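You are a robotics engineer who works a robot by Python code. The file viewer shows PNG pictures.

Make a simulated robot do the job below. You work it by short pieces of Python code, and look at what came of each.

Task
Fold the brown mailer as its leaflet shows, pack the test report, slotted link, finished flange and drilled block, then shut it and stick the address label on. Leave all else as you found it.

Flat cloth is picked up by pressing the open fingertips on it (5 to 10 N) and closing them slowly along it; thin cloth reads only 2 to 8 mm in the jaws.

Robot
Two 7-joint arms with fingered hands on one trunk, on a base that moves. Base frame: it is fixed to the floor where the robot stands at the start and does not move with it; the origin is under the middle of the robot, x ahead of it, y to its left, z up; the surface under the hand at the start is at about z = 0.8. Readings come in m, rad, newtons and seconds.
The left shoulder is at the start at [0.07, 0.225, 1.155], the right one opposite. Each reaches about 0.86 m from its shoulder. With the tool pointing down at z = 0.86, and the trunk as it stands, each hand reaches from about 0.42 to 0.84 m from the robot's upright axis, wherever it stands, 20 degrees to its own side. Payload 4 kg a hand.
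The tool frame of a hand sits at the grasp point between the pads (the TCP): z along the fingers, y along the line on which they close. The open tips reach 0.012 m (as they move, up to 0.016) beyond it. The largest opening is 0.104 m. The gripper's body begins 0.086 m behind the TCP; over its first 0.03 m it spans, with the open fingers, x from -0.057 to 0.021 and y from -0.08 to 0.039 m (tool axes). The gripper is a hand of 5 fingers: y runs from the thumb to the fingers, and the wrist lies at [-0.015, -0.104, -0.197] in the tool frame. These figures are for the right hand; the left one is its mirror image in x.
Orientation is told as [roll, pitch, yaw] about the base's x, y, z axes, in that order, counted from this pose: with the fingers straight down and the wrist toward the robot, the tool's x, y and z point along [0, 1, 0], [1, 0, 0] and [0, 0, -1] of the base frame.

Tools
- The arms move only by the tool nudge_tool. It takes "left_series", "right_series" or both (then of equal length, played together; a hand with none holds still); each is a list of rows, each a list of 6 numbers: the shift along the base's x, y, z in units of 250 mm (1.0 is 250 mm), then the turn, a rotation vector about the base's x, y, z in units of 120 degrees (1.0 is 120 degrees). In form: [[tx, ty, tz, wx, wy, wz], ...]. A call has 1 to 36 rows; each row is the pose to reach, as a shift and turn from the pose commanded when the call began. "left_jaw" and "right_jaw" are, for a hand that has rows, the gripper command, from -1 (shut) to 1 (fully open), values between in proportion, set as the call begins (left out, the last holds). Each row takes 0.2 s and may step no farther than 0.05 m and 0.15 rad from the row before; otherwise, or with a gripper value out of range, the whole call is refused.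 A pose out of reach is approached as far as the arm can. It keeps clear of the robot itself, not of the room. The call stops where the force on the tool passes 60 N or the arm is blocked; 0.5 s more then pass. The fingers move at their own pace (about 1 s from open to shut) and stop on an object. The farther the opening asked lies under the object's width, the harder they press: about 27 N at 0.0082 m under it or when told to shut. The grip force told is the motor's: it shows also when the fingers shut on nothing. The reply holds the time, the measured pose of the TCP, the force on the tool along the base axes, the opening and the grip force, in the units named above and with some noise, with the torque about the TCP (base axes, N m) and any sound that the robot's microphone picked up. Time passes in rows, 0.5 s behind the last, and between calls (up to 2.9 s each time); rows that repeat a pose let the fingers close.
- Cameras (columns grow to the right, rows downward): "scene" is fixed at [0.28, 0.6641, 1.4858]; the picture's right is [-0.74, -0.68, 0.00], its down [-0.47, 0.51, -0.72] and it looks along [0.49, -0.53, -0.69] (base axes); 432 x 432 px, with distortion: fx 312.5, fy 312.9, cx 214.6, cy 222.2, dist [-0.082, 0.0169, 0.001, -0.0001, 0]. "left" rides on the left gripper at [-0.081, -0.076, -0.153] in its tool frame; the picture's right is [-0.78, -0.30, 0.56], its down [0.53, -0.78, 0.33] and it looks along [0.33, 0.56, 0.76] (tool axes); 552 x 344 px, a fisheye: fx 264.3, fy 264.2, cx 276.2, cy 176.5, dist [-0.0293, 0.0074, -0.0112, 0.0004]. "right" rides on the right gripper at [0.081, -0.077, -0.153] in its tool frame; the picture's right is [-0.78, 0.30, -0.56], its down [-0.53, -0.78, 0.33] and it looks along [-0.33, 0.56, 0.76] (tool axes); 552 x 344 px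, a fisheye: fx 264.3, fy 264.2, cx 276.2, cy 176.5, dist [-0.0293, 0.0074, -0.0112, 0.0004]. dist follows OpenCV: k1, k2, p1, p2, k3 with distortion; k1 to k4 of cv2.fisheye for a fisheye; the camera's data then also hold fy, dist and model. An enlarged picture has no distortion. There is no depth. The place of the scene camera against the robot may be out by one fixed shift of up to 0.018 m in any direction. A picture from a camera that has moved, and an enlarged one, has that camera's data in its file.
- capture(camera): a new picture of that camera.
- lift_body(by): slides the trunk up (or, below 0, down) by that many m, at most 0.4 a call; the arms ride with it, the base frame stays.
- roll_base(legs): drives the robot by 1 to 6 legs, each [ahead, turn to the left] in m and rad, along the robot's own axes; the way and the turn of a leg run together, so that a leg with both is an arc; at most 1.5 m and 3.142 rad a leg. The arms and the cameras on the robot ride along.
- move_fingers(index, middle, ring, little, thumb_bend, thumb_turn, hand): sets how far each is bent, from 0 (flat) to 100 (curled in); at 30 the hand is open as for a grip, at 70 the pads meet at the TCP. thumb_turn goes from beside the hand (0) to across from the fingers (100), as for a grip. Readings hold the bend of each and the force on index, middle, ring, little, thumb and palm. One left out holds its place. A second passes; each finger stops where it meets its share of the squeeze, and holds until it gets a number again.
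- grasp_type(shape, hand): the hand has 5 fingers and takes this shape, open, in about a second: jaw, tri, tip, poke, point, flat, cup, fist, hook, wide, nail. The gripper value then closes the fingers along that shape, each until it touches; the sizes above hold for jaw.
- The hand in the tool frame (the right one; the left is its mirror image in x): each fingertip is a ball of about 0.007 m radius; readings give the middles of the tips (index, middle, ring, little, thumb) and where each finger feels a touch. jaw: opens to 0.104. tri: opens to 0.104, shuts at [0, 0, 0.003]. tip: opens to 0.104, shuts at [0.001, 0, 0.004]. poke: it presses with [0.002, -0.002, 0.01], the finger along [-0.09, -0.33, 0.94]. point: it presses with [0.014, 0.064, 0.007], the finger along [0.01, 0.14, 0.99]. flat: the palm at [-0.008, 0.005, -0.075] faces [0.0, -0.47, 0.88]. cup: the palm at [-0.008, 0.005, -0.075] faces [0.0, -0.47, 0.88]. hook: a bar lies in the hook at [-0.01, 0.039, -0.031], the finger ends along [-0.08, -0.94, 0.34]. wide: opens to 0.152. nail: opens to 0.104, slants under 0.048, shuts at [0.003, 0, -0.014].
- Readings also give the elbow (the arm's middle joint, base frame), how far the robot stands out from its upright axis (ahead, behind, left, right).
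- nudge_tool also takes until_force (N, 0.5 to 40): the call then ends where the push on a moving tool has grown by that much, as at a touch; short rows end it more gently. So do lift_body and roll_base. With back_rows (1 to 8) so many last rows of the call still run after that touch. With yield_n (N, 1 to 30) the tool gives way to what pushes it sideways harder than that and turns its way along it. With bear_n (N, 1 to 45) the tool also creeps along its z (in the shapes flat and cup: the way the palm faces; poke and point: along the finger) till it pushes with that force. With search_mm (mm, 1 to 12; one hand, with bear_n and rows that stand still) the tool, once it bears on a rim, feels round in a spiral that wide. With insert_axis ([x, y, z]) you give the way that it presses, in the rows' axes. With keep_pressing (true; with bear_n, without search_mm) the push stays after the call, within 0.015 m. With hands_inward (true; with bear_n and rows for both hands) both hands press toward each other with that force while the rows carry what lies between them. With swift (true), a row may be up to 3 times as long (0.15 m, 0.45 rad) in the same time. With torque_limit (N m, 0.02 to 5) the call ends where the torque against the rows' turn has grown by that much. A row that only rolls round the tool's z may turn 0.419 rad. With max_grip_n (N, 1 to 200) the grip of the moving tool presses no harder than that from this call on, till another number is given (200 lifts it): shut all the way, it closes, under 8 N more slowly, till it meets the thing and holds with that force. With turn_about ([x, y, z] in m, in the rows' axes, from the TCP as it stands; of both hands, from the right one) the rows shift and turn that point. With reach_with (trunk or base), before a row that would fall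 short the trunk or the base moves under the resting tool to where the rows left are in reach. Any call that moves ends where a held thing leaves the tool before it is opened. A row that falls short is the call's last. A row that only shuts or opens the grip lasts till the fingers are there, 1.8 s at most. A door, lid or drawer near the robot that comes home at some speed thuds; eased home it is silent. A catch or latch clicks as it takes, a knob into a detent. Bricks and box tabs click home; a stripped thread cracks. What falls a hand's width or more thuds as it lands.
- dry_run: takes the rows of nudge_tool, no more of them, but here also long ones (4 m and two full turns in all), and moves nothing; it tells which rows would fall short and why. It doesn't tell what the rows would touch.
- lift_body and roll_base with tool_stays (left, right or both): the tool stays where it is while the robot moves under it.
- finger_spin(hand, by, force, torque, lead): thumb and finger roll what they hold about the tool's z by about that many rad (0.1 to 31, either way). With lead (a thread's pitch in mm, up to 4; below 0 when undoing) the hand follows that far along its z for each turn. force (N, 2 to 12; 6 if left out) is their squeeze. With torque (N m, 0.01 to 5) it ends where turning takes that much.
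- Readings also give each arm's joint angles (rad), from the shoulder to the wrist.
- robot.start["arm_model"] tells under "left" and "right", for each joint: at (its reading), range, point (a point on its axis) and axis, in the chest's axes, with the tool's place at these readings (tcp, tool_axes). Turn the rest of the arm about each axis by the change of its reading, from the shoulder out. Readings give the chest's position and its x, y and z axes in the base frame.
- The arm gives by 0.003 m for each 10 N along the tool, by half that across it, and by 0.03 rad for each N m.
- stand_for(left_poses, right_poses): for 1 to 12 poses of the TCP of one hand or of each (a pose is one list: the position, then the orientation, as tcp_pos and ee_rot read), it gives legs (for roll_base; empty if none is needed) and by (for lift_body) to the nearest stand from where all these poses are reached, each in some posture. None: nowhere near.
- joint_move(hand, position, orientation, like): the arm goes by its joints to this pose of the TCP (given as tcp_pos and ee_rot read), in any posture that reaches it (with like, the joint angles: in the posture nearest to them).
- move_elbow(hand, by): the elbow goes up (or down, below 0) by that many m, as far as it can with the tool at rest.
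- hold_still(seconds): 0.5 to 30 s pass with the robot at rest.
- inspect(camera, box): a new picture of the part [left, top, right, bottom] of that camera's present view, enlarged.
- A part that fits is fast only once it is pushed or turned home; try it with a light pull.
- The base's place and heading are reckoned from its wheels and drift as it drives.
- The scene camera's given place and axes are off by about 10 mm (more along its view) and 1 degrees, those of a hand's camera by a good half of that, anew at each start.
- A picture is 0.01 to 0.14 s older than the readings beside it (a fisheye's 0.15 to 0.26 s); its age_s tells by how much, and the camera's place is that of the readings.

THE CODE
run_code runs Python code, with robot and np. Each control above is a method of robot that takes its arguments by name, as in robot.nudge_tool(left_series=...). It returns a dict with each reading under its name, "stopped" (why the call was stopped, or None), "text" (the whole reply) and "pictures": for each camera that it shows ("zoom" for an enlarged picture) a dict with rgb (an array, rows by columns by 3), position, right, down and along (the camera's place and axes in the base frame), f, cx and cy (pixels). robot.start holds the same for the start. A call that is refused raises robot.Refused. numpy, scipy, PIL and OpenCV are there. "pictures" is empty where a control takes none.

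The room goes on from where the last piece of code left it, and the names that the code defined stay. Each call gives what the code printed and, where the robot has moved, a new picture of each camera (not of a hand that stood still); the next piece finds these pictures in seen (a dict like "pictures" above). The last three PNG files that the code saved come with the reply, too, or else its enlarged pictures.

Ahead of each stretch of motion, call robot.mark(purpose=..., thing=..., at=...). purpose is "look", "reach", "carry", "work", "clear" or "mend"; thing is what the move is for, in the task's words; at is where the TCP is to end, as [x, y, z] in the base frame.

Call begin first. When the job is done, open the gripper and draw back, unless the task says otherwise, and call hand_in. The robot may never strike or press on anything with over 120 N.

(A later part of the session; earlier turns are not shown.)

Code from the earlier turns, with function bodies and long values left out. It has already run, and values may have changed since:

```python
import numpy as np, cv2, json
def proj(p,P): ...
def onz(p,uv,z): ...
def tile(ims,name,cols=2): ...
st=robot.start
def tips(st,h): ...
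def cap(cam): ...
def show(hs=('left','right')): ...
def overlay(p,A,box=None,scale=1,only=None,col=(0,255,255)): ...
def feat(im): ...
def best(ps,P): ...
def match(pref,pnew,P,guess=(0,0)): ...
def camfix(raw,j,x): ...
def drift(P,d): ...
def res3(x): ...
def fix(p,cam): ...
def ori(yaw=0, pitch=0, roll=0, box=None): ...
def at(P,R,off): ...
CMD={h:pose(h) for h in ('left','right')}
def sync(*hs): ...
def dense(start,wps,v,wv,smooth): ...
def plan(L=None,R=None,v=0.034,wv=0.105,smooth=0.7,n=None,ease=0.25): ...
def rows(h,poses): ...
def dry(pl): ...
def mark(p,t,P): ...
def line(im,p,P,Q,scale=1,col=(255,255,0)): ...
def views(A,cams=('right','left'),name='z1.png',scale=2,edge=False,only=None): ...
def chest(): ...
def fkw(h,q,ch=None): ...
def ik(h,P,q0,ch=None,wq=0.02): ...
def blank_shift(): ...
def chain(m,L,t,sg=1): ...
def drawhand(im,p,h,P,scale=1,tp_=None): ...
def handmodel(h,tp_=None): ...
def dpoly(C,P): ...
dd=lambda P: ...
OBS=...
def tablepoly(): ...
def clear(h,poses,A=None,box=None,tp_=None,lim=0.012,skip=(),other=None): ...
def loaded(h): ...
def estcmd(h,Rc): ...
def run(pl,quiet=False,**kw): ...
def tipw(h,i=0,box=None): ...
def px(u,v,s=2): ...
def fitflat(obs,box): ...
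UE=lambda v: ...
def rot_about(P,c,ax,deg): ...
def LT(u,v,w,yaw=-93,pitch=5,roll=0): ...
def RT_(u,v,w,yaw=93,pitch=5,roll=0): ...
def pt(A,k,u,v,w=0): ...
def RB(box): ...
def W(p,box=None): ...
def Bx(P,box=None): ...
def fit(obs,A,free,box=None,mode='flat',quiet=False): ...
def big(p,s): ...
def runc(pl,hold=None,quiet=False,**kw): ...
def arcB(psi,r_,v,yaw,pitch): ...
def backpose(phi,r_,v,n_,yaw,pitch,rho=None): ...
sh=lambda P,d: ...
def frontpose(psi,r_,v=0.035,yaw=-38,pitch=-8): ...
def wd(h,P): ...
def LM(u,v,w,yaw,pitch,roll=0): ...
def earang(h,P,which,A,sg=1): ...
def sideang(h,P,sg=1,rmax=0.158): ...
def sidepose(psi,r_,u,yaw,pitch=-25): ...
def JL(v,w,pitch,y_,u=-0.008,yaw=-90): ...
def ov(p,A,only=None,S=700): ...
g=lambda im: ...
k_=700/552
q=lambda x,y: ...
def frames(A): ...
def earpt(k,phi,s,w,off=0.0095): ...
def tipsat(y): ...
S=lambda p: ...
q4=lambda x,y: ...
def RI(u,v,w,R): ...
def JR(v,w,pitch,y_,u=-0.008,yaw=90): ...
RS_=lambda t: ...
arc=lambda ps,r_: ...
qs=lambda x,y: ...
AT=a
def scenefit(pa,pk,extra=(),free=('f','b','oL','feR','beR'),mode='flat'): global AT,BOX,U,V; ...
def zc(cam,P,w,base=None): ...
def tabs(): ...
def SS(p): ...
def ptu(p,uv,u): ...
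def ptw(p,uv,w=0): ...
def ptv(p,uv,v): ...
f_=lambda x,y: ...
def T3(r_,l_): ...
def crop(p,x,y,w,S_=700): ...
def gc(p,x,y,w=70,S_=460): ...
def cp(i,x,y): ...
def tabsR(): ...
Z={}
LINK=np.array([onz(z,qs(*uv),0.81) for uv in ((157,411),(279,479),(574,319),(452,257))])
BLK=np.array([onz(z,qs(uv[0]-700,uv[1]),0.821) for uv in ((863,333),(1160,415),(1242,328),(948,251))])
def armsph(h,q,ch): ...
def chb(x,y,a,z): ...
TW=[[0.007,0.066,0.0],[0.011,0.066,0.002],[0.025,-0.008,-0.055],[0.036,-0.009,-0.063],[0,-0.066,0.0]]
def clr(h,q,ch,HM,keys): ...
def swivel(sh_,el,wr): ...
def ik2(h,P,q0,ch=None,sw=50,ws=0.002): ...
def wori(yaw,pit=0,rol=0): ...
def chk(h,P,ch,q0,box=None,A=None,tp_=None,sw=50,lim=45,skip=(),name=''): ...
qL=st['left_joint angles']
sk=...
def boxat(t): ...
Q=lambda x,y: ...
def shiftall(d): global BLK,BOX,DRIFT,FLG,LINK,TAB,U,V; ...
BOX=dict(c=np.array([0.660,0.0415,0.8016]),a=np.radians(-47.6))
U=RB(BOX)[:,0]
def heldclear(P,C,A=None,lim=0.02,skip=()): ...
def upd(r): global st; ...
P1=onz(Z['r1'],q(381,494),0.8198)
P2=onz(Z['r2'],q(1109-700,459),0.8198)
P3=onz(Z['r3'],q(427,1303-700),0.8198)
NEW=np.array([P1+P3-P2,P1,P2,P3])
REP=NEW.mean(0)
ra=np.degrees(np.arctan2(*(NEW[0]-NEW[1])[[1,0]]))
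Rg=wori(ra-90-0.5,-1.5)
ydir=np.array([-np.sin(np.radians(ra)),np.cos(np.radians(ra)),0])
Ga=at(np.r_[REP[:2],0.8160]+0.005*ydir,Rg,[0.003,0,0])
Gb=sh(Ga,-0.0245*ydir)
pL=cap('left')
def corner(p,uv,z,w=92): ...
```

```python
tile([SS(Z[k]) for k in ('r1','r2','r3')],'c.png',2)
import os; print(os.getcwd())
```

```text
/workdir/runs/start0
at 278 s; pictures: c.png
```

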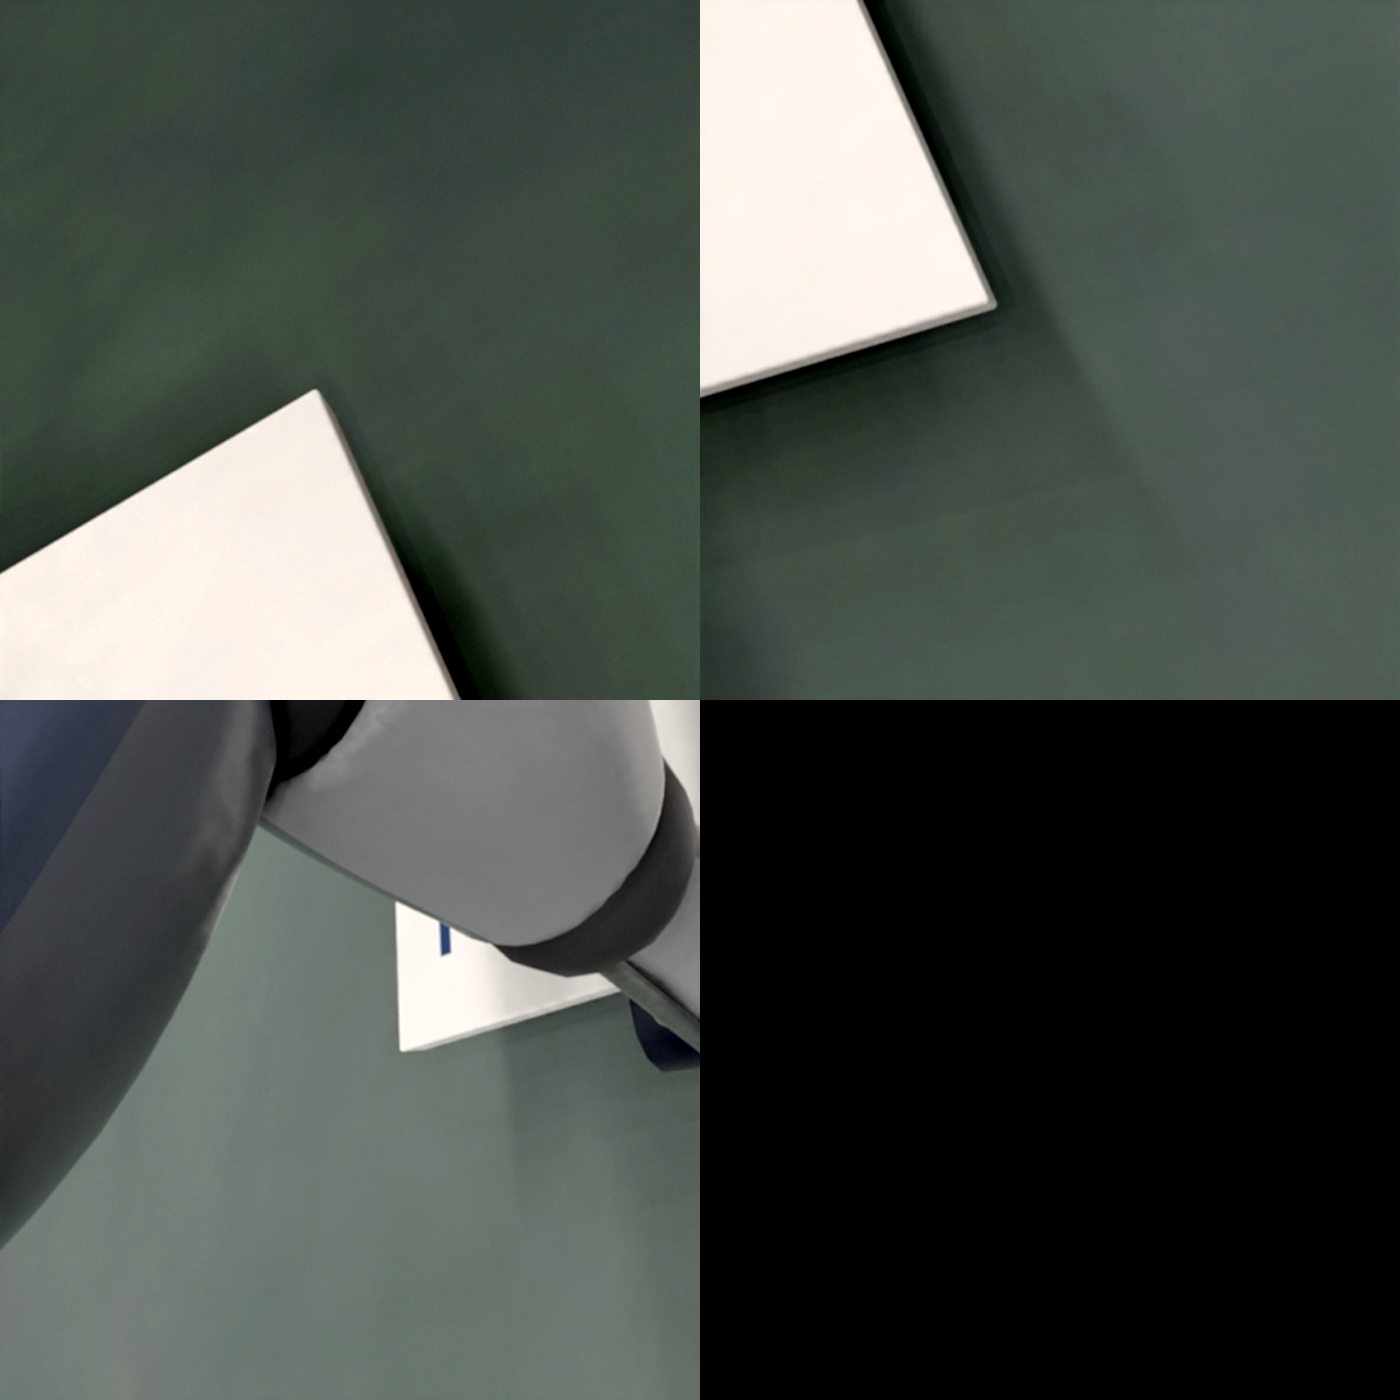

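```python
P1=onz(Z['r1'],q(315,390),0.8198); P2=onz(Z['r2'],q(989-700,302),0.8198); P3=onz(Z['r3'],q(401,1050-700),0.8198)
NEW=np.array([P1+P3-P2,P1,P2,P3]); print(NEW.round(4),np.linalg.norm(np.diff(NEW,axis=0),axis=1).round(4))
OBS['report']=NEW; REP=NEW.mean(0); ra=np.degrees(np.arctan2(*(NEW[0]-NEW[1])[[1,0]])); print(REP,ra)
Rg=wori(ra-90,-2.0); Gp=at(np.r_[REP[:2],0.8168],Rg,[0.003,-0.0005,0]); print(Gp[0],CMD['left'][0])
mark('mend','test report',Gp[0])
r=run({'left':[((CMD['left'][0]+Gp[0])/2,wori((ra-90-84.1)/2,-1.8)),Gp,Gp]},left_jaw=0.44,max_grip_n=5); print(st['left_fingertips'],st['left_touch'],tips(st,'left').round(4))
a_=SS(zc('left',tips(st,'left')[4],100))
r=upd(robot.move_fingers(hand='left',index=37,middle=38,ring=38)); show(['left']); print(st['left_fingertips'],st['left_touch'],tips(st,'left').round(4),st['left_bend'])
pL=cap('left'); tile([a_,SS(zc('left',tips(st,'left')[4],100,pL)),SS(zc('left',tips(st,'left')[1],100,pL)),SS(zc('scene',REP,70))],'a.png',2)
```

```text
[[0.8604 0.4686 0.8198]
 [0.7112 0.4714 0.8198]
 [0.7129 0.5769 0.8198]
 [0.8621 0.5741 0.8198]] [0.1492 0.1055 0.1492]
[0.78661374 0.52274241 0.8198    ] -1.0839885763725237
[0.78360483 0.52229956 0.81681745] [0.7837 0.5307 0.8147]
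t 278.7 stopped None
left [0.7832, 0.5232, 0.8177] [ -0.3  -1.7 -91.3] F [-0.7, 0.4, -0.4] T [-0.03, 0.0, 0.01] ff [0.0, 0.0, 0.0, 0.1, 0.0, 0.0] op 0.1092 q [0.97, 0.632, -0.74, 0.937, 1.611, -1.592, -1.529]
[[-0.0062, 0.0607, 0.0004], [0.0106, 0.0619, 0.001], [0.0264, 0.0618, -0.001], [0.0432, 0.0598, -0.0214], [-0.0005, -0.0628, 0.0003]] None [[0.7756 0.4627 0.8192]
 [0.7924 0.4611 0.8185]
 [0.8082 0.4609 0.8204]
 [0.8251 0.4631 0.8407]
 [0.7842 0.586  0.8155]]
t 279.9 stopped None
left [0.7833, 0.5229, 0.818] [ -0.3  -1.7 -91.3] F [-0.3, -0.4, 0.0] T [0.03, 0.02, -0.02] ff [1.8, 1.6, 1.0, 0.0, 4.2, 0.1] op 0.1036 q [0.97, 0.632, -0.74, 0.937, 1.609, -1.592, -1.527]
[[-0.0061, 0.0537, 0.003], [0.0109, 0.0532, 0.0034], [0.0279, 0.0532, 0.0014], [0.0432, 0.0598, -0.0214], [-0.0008, -0.065, 0.0004]] [[-0.0057, 0.0478, -0.0007], [0.0108, 0.0486, 0.0032], [0.0278, 0.0471, 0.001], None, [-0.0001, -0.0572, -0.0042]] [[0.7759 0.4693 0.8166]
 [0.7929 0.4694 0.8161]
 [0.81   0.469  0.8181]
 [0.8252 0.4628 0.841 ]
 [0.784  0.5879 0.8157]] [35.0, 34.0, 35.0, 27.0, 34.0, 97.0]
at 280 s; pictures: scene, left, a.png
```

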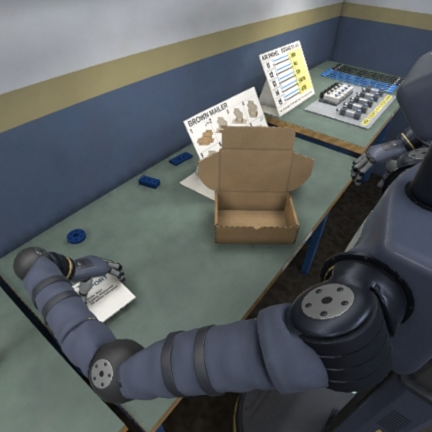

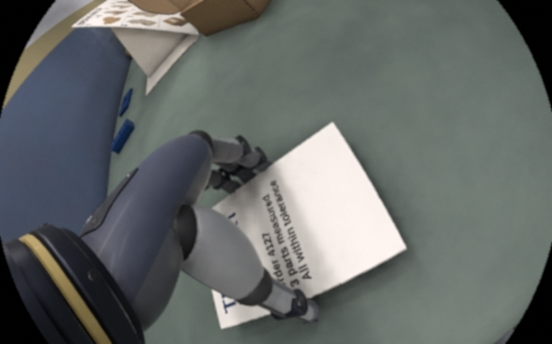

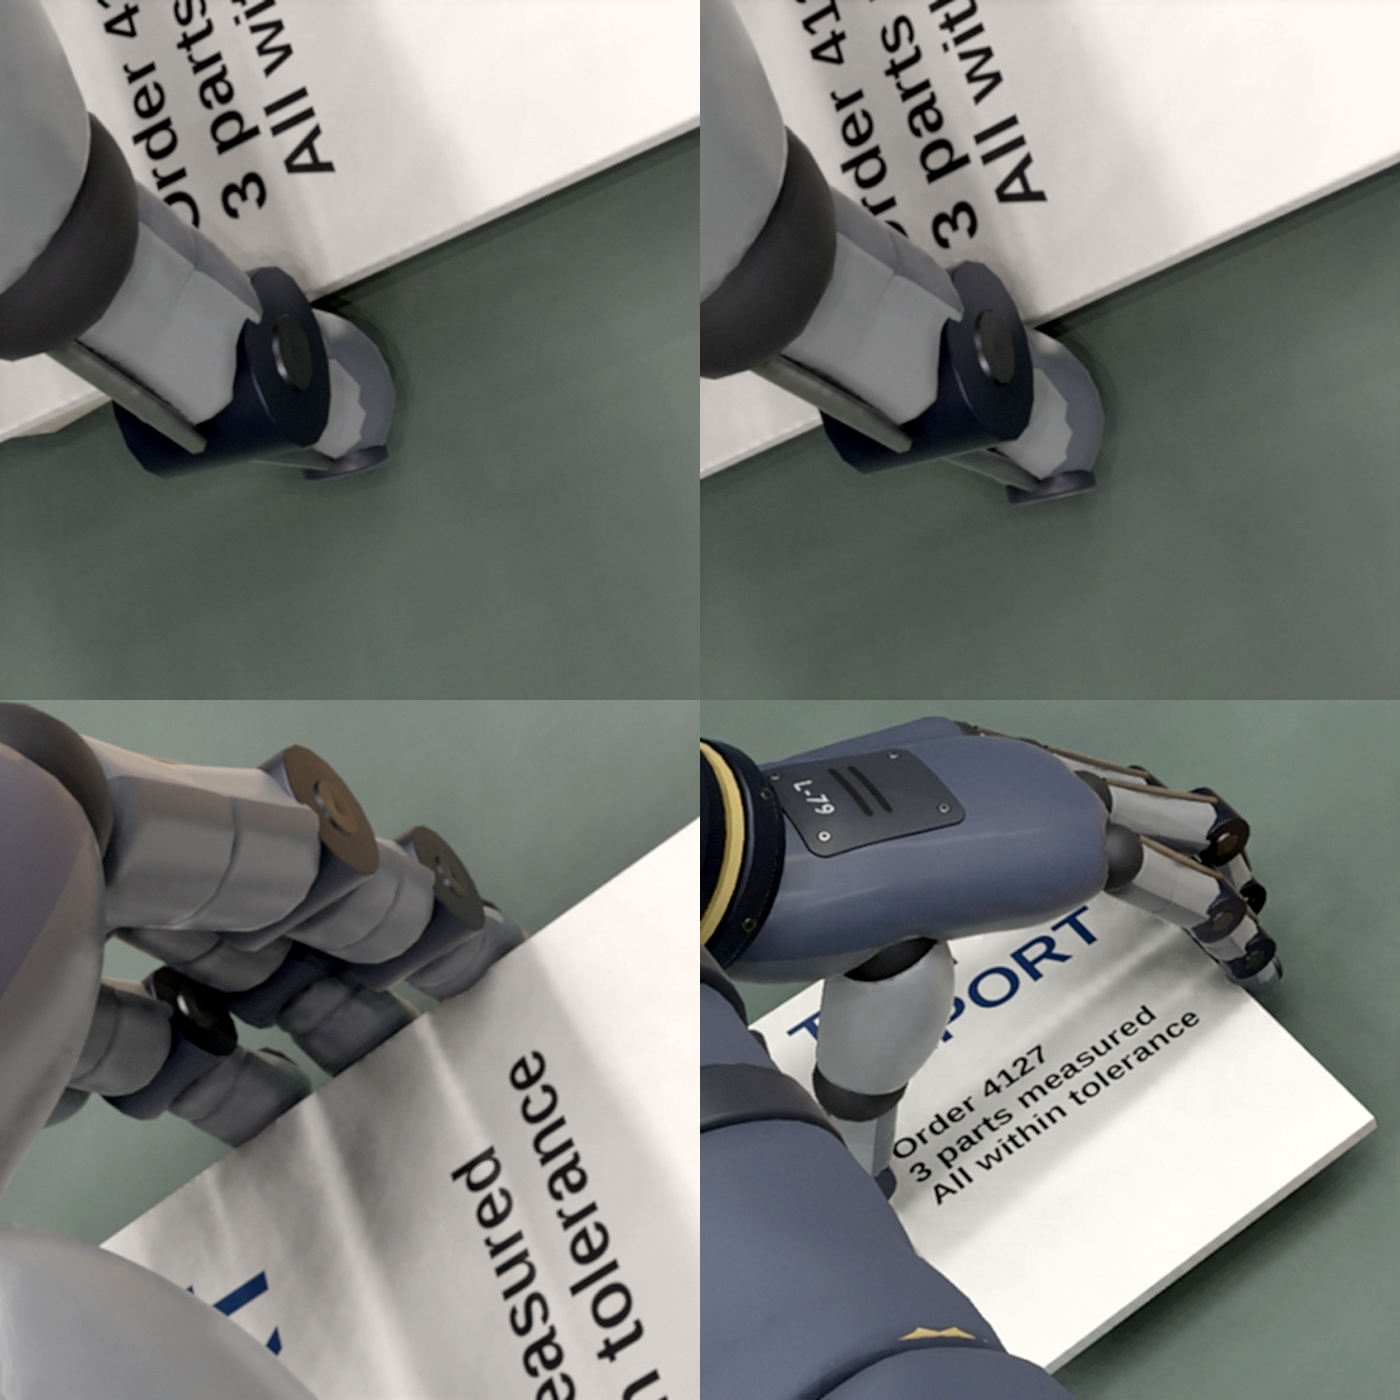

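```python
G0=CMD['left']
mark('carry','test report',W([-0.003,-0.002,0.012]))
r=run({'left':[sh(G0,np.array([0,0,z_])) for z_ in (0.003,0.008,0.015,0.022)]}); print(st['left_fingertips'],st['left_touch'],st['left_gripper_force'])
pL=cap('left'); tile([SS(zc('left',tips(st,'left')[4],100,pL)),SS(zc('left',tips(st,'left')[1],100,pL)),SS(zc('scene',REP,80)),S(pL)],'a.png',2)
```

```text
left off by [-0.0025  0.002   0.0004] 0.008
t 281.1 stopped None
left [0.7811, 0.5243, 0.8392] [ -0.3  -1.7 -91.3] F [-0.4, 0.2, 0.2] T [-0.01, 0.04, 0.01] ff [2.0, 1.4, 0.8, 0.0, 4.3, 0.0] op 0.1034 q [0.995, 0.658, -0.752, 0.977, 1.635, -1.609, -1.489]
[[-0.0049, 0.0536, 0.0034], [0.0109, 0.0532, 0.0034], [0.0279, 0.0532, 0.0014], [0.0432, 0.0598, -0.0214], [-0.0008, -0.065, 0.0004]] [[-0.0051, 0.048, -0.0017], [0.0112, 0.0472, 0.0032], [0.0276, 0.0475, 0.0012], None, [-0.001, -0.0572, -0.0055]] 4.8
at 281 s; pictures: scene, left, a.png
```

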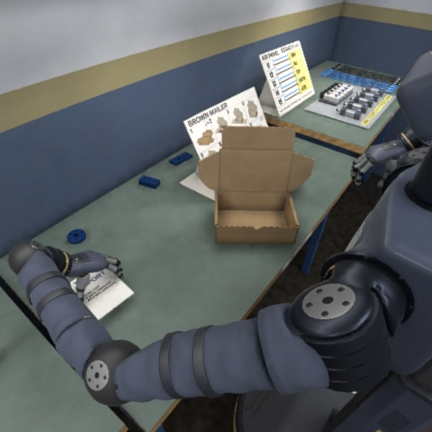

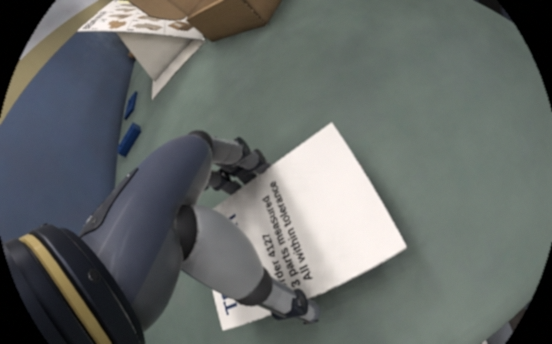

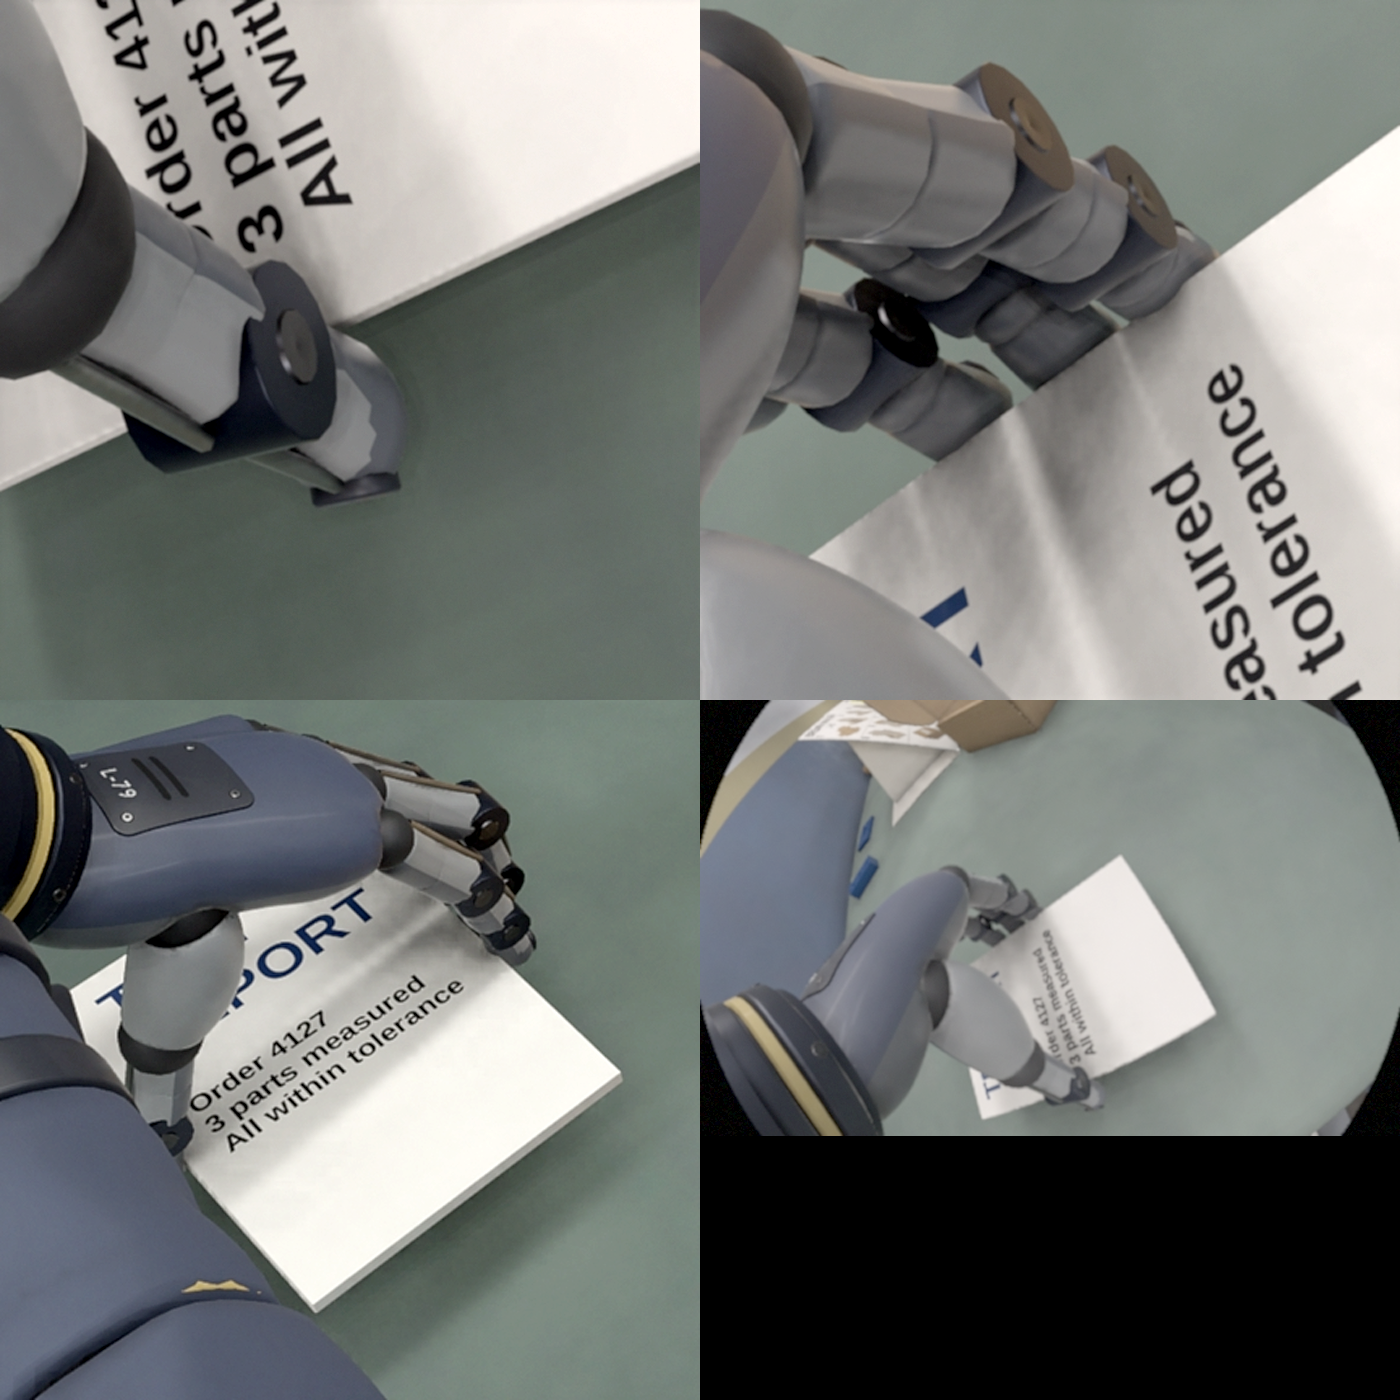

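```python
G1=CMD['left']
w2=(G1[0]+[-0.03,-0.05,0.06],wori(-85,-1.7)); w3=(W([-0.075,0.19,0.125]),wori(-60,-1.7)); w4=(W([-0.018,0.04,0.116]),wori(-49,-1.7)); w5=(W([0.0,-0.002,0.098]),ori(0,-1.7))
P=plan(L=[w2,w3,w4,w5],v=0.03,ease=0.6)['left']
CR=np.array([[x,y,0.0] for x in np.linspace(-.073,.079,9) for y in np.linspace(-.057,.048,6)])
print(len(P),clear('left',P,AT,lim=0.02,skip=('report','table')),heldclear(P,CR,skip=('report',)))
r=run({'left':P}); print(st['left_touch'])
pL=cap('left'); ps=cap('scene')
tile([overlay(pL,AT,scale=2),overlay(zc('scene',W([0,0,0.09]),130,ps),AT,scale=2)],'a.png',1)
```

```text
19 {'lid': (np.float64(12.7), 'middle2', 18)} {}
t 285.2 stopped None
left [0.6574, 0.0405, 0.8991] [ -0.1  -1.7 -48. ] F [0.2, 0.4, -1.4] T [-0.01, -0.02, -0.01] ff [2.1, 1.3, 0.8, 0.0, 4.0, 0.1] op 0.1036 q [0.998, -0.035, -1.197, 1.7, 0.625, -1.407, 0.576]
[[-0.0047, 0.0478, -0.0007], [0.0114, 0.0468, 0.0033], [0.0278, 0.0466, 0.0008], None, [-0.0013, -0.057, -0.0038]]
at 285 s; pictures: scene, left, a.png
```

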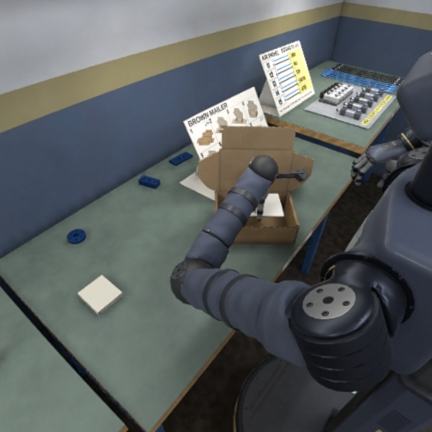

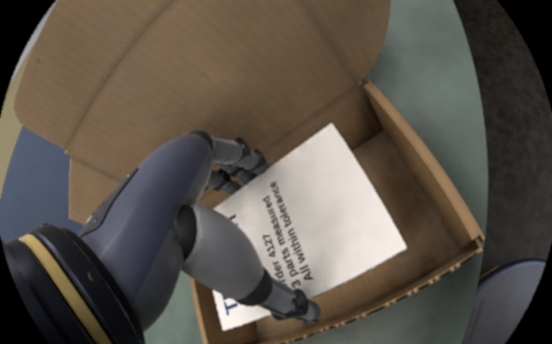

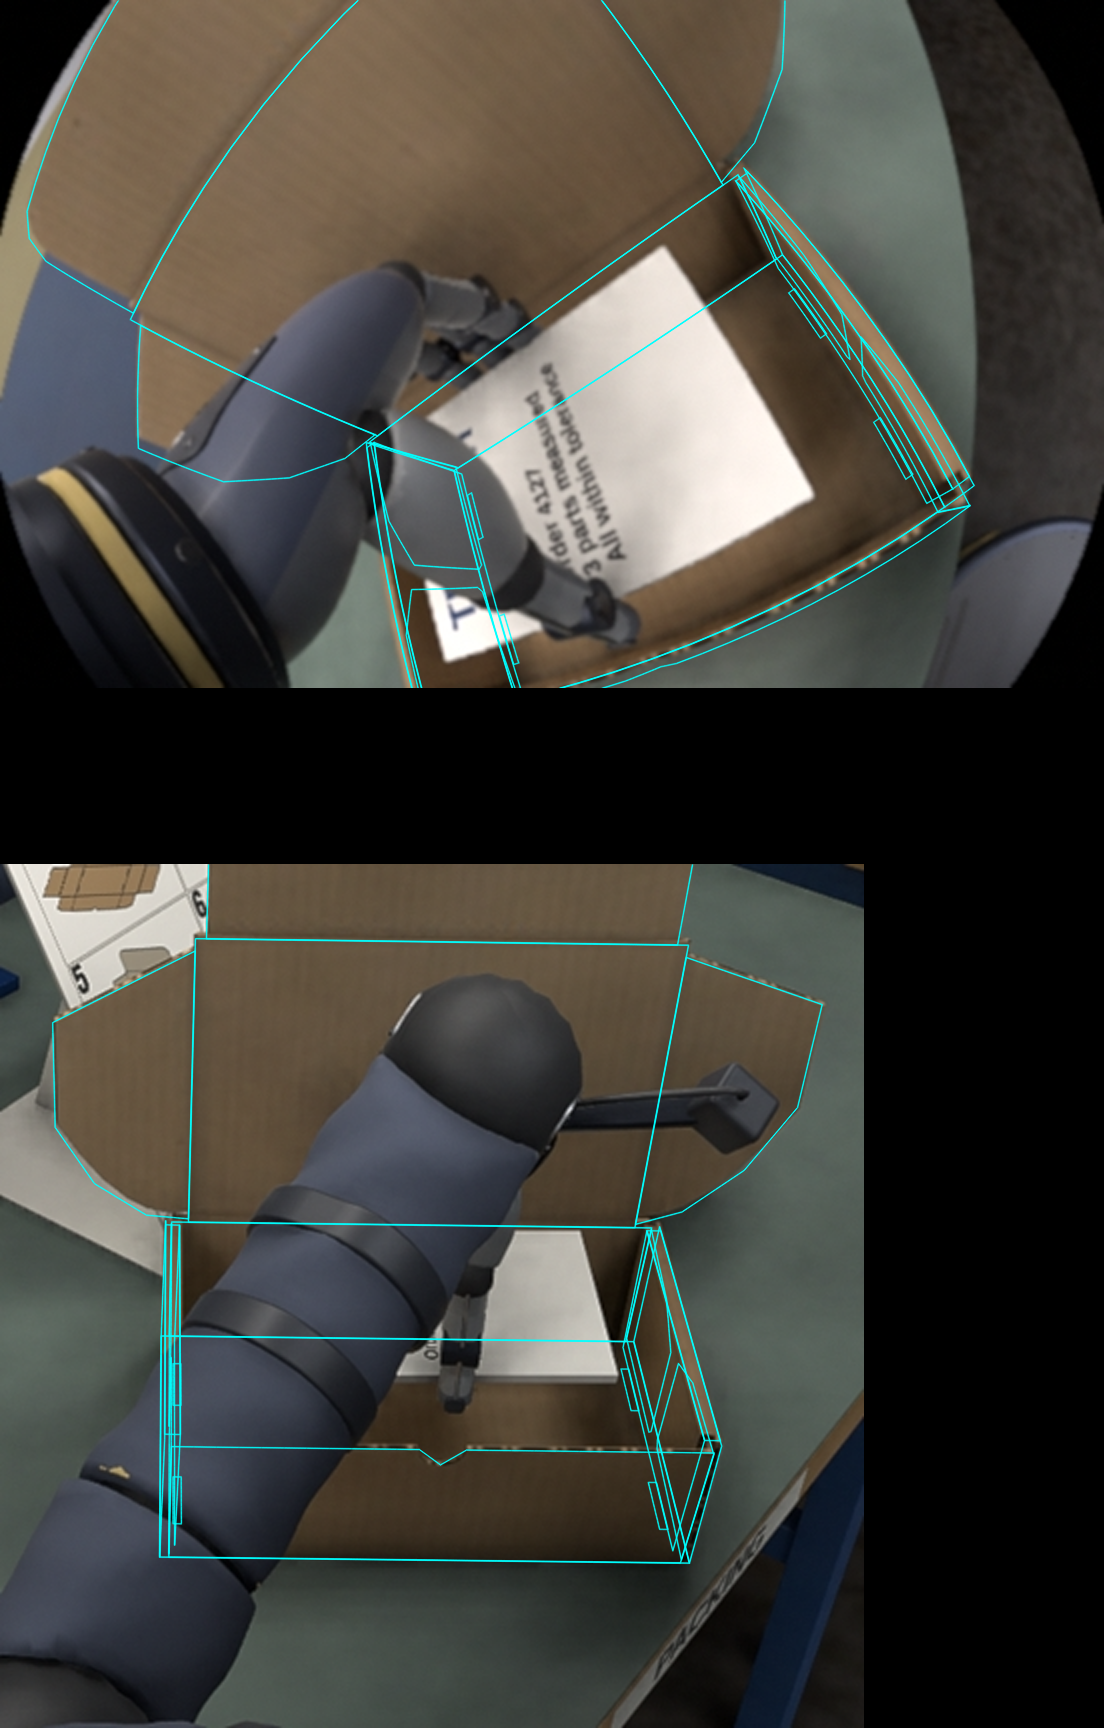

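```python
BOX=dict(BOX,c=BOX['c']+0.0035*U)
Rp=ori(0,-1.7)
D1=(W([0.0022,-0.002,0.075]),Rp); D2=(W([0.0022,-0.002,0.0135]),Rp)
mark('carry','test report',D2[0])
r=run(plan(L=[D1,D2],v=0.014,ease=0.6)); print(Bx(tips(st,'left')).round(4),st['left_touch'])
mark('clear','test report',W([0,0,0.11]))
r=upd(robot.move_fingers(hand='left',index=29,middle=30,ring=29)); show(['left']); print(Bx(tips(st,'left')).round(4),st['left_touch'],[l for l in r['text'].split('\n') if 'heard' in l])
pL=cap('left'); tile([overlay(pL,AT,scale=2)],'a.png',1)
for bb in ((0.295,0.20,-55,1.155),(0.295,0.20,-60,1.155),(0.285,0.205,-60,1.155),(0.295,0.20,-60,1.20)):
    chB=chb(bb[0],bb[1],np.radians(bb[2]),bb[3]); lc=np.r_[LINK.mean(0)[:2],0.8095]; print(bb)
    for o_ in ((-90,-3,20),(-95,-3,28)):
        chk('left',(lc,wori(*o_)),chB,[1.2,0.6,-0.9,0.5,1.3,-0.8,-1.2],BOX,AT,TW,name='link'+str(o_),skip=sk+('report',),lim=60)
    chk('left',(W([0.01,0,0.11]),wori(-47.6-90,0,10)),chB,qL,BOX,AT,TW,name='above',skip=sk+('base','report'),lim=20)
```

```text
t 287.1 stopped None
left [0.6627, 0.0368, 0.8142] [ -0.1  -1.6 -48.1] F [0.0, -0.5, -1.9] T [-0.02, 0.01, -0.01] ff [2.0, 1.3, 0.9, 0.1, 4.1, 0.0] op 0.1036 q [0.929, 0.0, -1.339, 1.588, 0.553, -1.194, 0.597]
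[[ 0.0551 -0.0075  0.0116]
 [ 0.0552  0.0093  0.0107]
 [ 0.0552  0.0263  0.0126]
 [ 0.0613  0.0416  0.0356]
 [-0.0632 -0.0014  0.0104]] [[-0.0046, 0.0477, 0.0001], [0.0105, 0.0476, 0.0032], [0.0286, 0.0476, 0.0014], None, [-0.0008, -0.0566, -0.0043]]
t 288.3 stopped None
left [0.6608, 0.0365, 0.8166] [ -0.1  -1.6 -48.1] F [0.3, 0.0, 0.0] T [0.02, 0.02, -0.01] ff [0.0, 0.0, 0.0, 0.0, 0.1, 0.0] op 0.1054 q [0.929, -0.002, -1.337, 1.588, 0.553, -1.196, 0.597]
[[ 0.0551 -0.0095  0.0131]
 [ 0.059   0.0074  0.0131]
 [ 0.0632  0.0253  0.0181]
 [ 0.0603  0.04    0.038 ]
 [-0.0642 -0.003   0.0128]] None []
(0.295, 0.2, -55, 1.155)
link(-90, -3, 20) err 0.0 0.0 d 0.626 sw 50 el [0.82 0.21 1.03] [ 1.    0.71 -0.55  0.56  1.34 -0.89 -1.28] {'leaflet': (26, 'fore'), 'wall': (27, 'little1'), 'prop': (36, 'cam'), 'propback': (36, 'cam'), 'dL': (22, 'fore')}
link(-95, -3, 28) err 0.0 0.0 d 0.613 sw 50 el [0.81 0.23 1.01] [ 0.88  0.74 -0.48  0.72  1.3  -0.83 -1.36] {'leaflet': (35, 'fore'), 'wall': (36, 'little2'), 'prop': (49, 'cam'), 'propback': (49, 'cam'), 'dL': (31, 'fore')}
above err 0.0 0.0 d 0.269 sw 50 el [0.75 0.38 0.94] [ 0.11  0.86 -0.    2.4   1.42 -1.55 -0.67] {}
(0.295, 0.2, -60, 1.155)
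link(-90, -3, 20) err 0.0 0.0 d 0.614 sw 50 el [0.82 0.21 1.01] [ 0.83  0.83 -0.39  0.71  1.3  -0.91 -1.22] {'leaflet': (31, 'fore'), 'wall': (27, 'little1'), 'prop': (36, 'cam'), 'propback': (36, 'cam'), 'dL': (27, 'fore')}
link(-95, -3, 28) err 0.0 0.0 d 0.601 sw 50 el [0.82 0.23 1.  ] [ 0.72  0.84 -0.31  0.84  1.27 -0.85 -1.32] {'leaflet': (38, 'fore'), 'wall': (36, 'little2'), 'prop': (49, 'cam'), 'propback': (49, 'cam'), 'dL': (35, 'fore')}
above err 0.001 0.0 d 0.253 sw 91 el [0.81 0.42 1.13] [ 2.36  1.66 -2.54  2.46  1.63 -0.88 -0.67] {}
(0.285, 0.205, -60, 1.155)
link(-90, -3, 20) err 0.0 0.0 d 0.625 sw 50 el [0.81 0.2  1.03] [ 0.92  0.8  -0.46  0.58  1.35 -0.9  -1.3 ] {'leaflet': (25, 'fore'), 'wall': (27, 'little1'), 'prop': (36, 'cam'), 'propback': (36, 'cam'), 'dL': (18, 'fore')}
link(-95, -3, 28) err 0.0 0.0 d 0.612 sw 50 el [0.81 0.22 1.01] [ 0.8   0.82 -0.37  0.74  1.31 -0.84 -1.38] {'leaflet': (34, 'fore'), 'wall': (36, 'little2'), 'prop': (49, 'cam'), 'propback': (49, 'cam'), 'dL': (26, 'fore')}
above err 0.0 0.0 d 0.264 sw 50 el [0.74 0.38 0.94] [-0.07  0.86  0.23  2.42  1.45 -1.56 -0.71] {}
(0.295, 0.2, -60, 1.2)
link(-90, -3, 20) err 0.0 0.0 d 0.628 sw 50 el [0.82 0.19 1.05] [ 0.85  0.77 -0.42  0.54  1.38 -0.83 -1.37] {'leaflet': (20, 'fore'), 'wall': (27, 'little1'), 'prop': (36, 'cam'), 'propback': (36, 'cam'), 'dL': (23, 'fore')}
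link(-95, -3, 28) err 0.0 0.0 d 0.615 sw 50 el [0.81 0.22 1.03] [ 0.73  0.79 -0.34  0.7   1.35 -0.77 -1.45] {'leaflet': (31, 'fore'), 'wall': (36, 'little2'), 'prop': (49, 'cam'), 'propback': (49, 'cam'), 'dL': (25, 'fore')}
above err 0.0 0.0 d 0.265 sw 50 el [0.72 0.39 0.97] [-0.2   0.78  0.2   2.42  1.32 -1.5  -0.81] {}
at 288 s; pictures: scene, left, a.png
```

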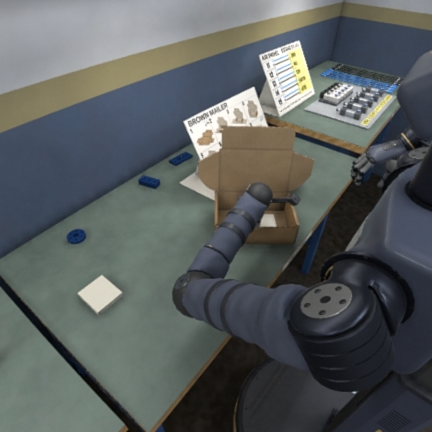

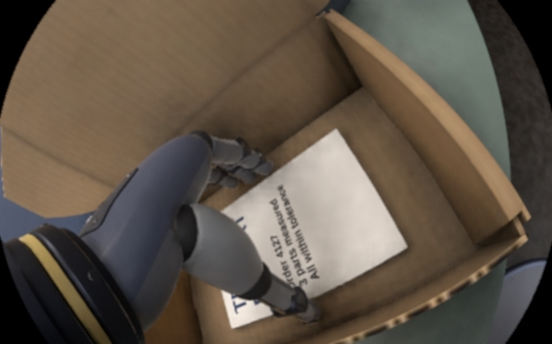

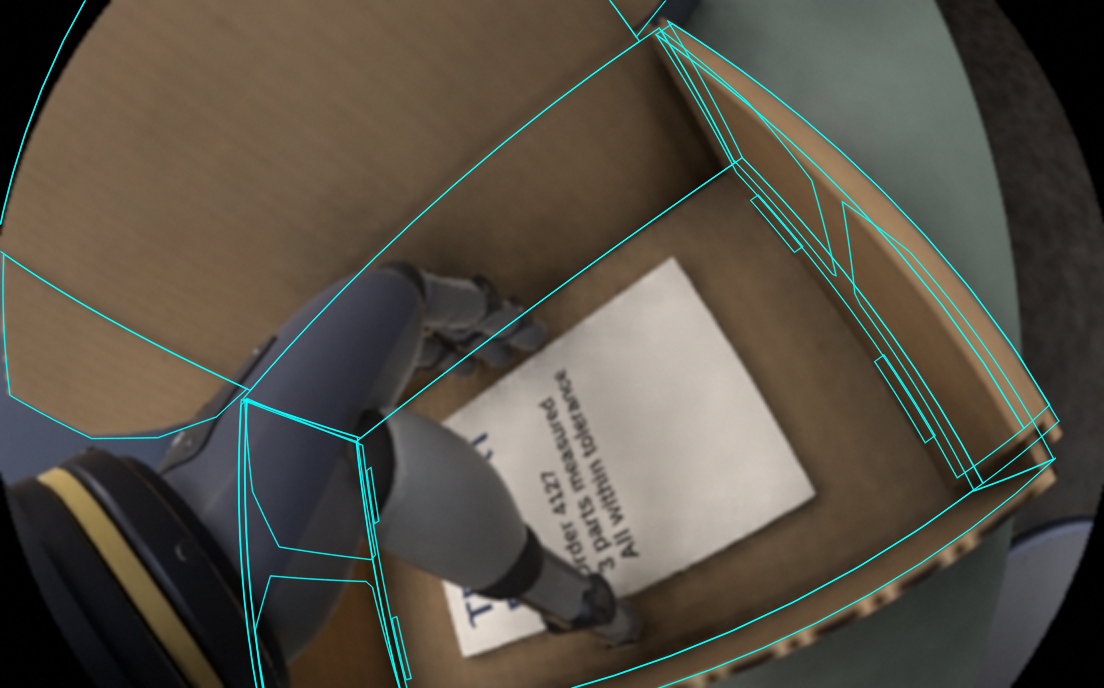

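```python
BOX=dict(BOX,c=BOX['c']-0.003*U); del OBS['report']
OBS['riser']=np.array([[0.836,0.495,0.816],[0.747,0.489,0.816],[0.742,0.565,0.816],[0.831,0.571,0.816]])
sync('left'); p0=CMD['left']
w1=(p0[0]+[0,0,0.05]+0.001*U,p0[1]); w2=(W([-0.008,0.0,0.112]),ori(-2,-1)); w3=(W([-0.075,0.17,0.135]),wori(-72,-2,5)); w4=(np.array([0.85,0.31,0.935]),wori(-93,-3,15))
P=plan(L=[w1,w2,w3,w4],v=0.036,smooth=0.5)['left']
print(len(P),clear('left',P,AT,lim=0.02,skip=('table','base')))
dry({'left':P})
r=run({'left':P})
mark('reach','slotted link',w4[0])
r=upd(robot.roll_base(legs=[[0.06,0],[0.038,-1.07]],tool_stays='left')); sync(); show(); print(st['robot x, y, heading'],st['chest position'],st['left_elbow'],st['right_elbow'],[l for l in r['text'].split('\n') if 'heard' in l or 'bump' in l])
```

```text
13 {'f': (np.float64(12.7), 'thumb2', 0), 'b': (np.float64(3.7), 'middle2', 0), 'lid': (np.float64(5.8), 'middle2', 0)}
DRY every row is in reach
left fingertips at the last pose, as now bent (base frame): [[0.842, 0.256, 0.931], [0.859, 0.252, 0.936], [0.874, 0.247, 0.945], [0.883, 0.25, 0.968], [0.854, 0.375, 0.93]]
t 291.4 stopped None
left [0.8494, 0.3114, 0.9337] [ 15.1  -3.4 -93.8] F [0.1, -0.8, 1.1] T [0.01, -0.01, -0.01] ff [0.0, 0.0, 0.0, 0.0, 0.1, 0.0] op 0.1014 q [1.19, 0.403, -0.927, 1.157, 1.569, -1.309, -1.196]
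t 302.1 stopped None
left [0.8526, 0.2966, 0.933] [ 15.   -3.2 -95.4] F [-0.4, -0.2, 0.2] T [0.03, -0.01, 0.0] ff [0.1, 0.1, 0.0, 0.1, 0.0, 0.1] op 0.1115 q [1.079, 2.527, -1.662, 2.122, 2.611, -0.661, -1.768]
right [0.031, -0.186, 0.9715] [  0.2  -4.6 -22.6] F [-0.2, -0.1, 0.3] T [0.0, 0.0, -0.01] ff [0.0, 0.1, 0.1, 0.0, 0.0, 0.1] op 0.0584 q [1.126, 2.55, -1.477, 2.358, -0.665, 0.833, 1.866]
[0.2917, 0.1961, -1.049] [0.2952, 0.1951, 1.1549] [0.5922, 0.5466, 1.2754] [-0.1564, 0.1301, 1.2696] []
at 302 s; pictures: scene, right, left
```

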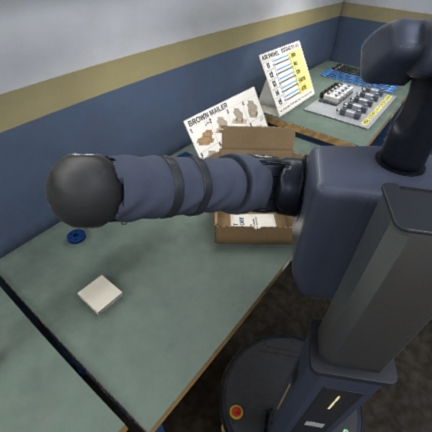

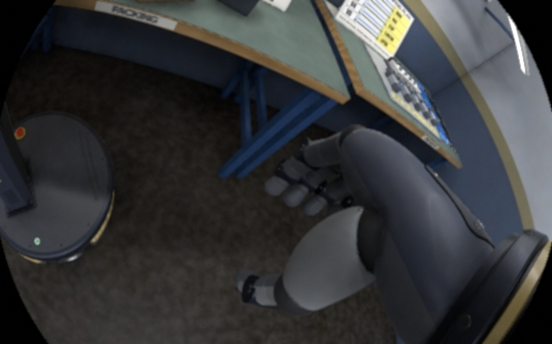

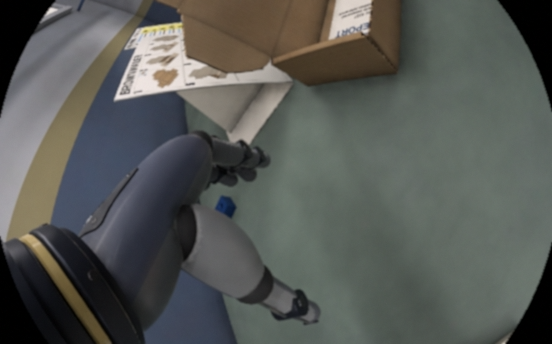

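```python
pL=cap('left')
Z['a']=zc('left',OBS['plate'][0],92,pL); Z['b']=zc('left',BLK[1],92,pL); Z['c']=zc('left',W([0,0.125,0.03]),150,pL); Z['d']=zc('left',OBS['leaflet'][1],92,pL)
ims=[]
for k in 'abcd':
    im=SS(Z[k]).copy()
    for P_ in list(BLK)+list(OBS['leaflet'])+[np.array([1.0088,0.0452,0.803]),np.array([1.0063,-0.039,0.803])]+list(W([[-.08,.1265,0],[.08,.1265,0]])):
        uv=(proj(Z[k],P_)+.5)*k_-.5
        if (P_-Z[k]['position'])@Z[k]['along']>0: cv2.circle(im,tuple(int(a) for a in uv),4,(255,0,0),1)
    ims.append(im)
tile(ims,'a.png',2)
```

```text
at 302 s; pictures: a.png
```

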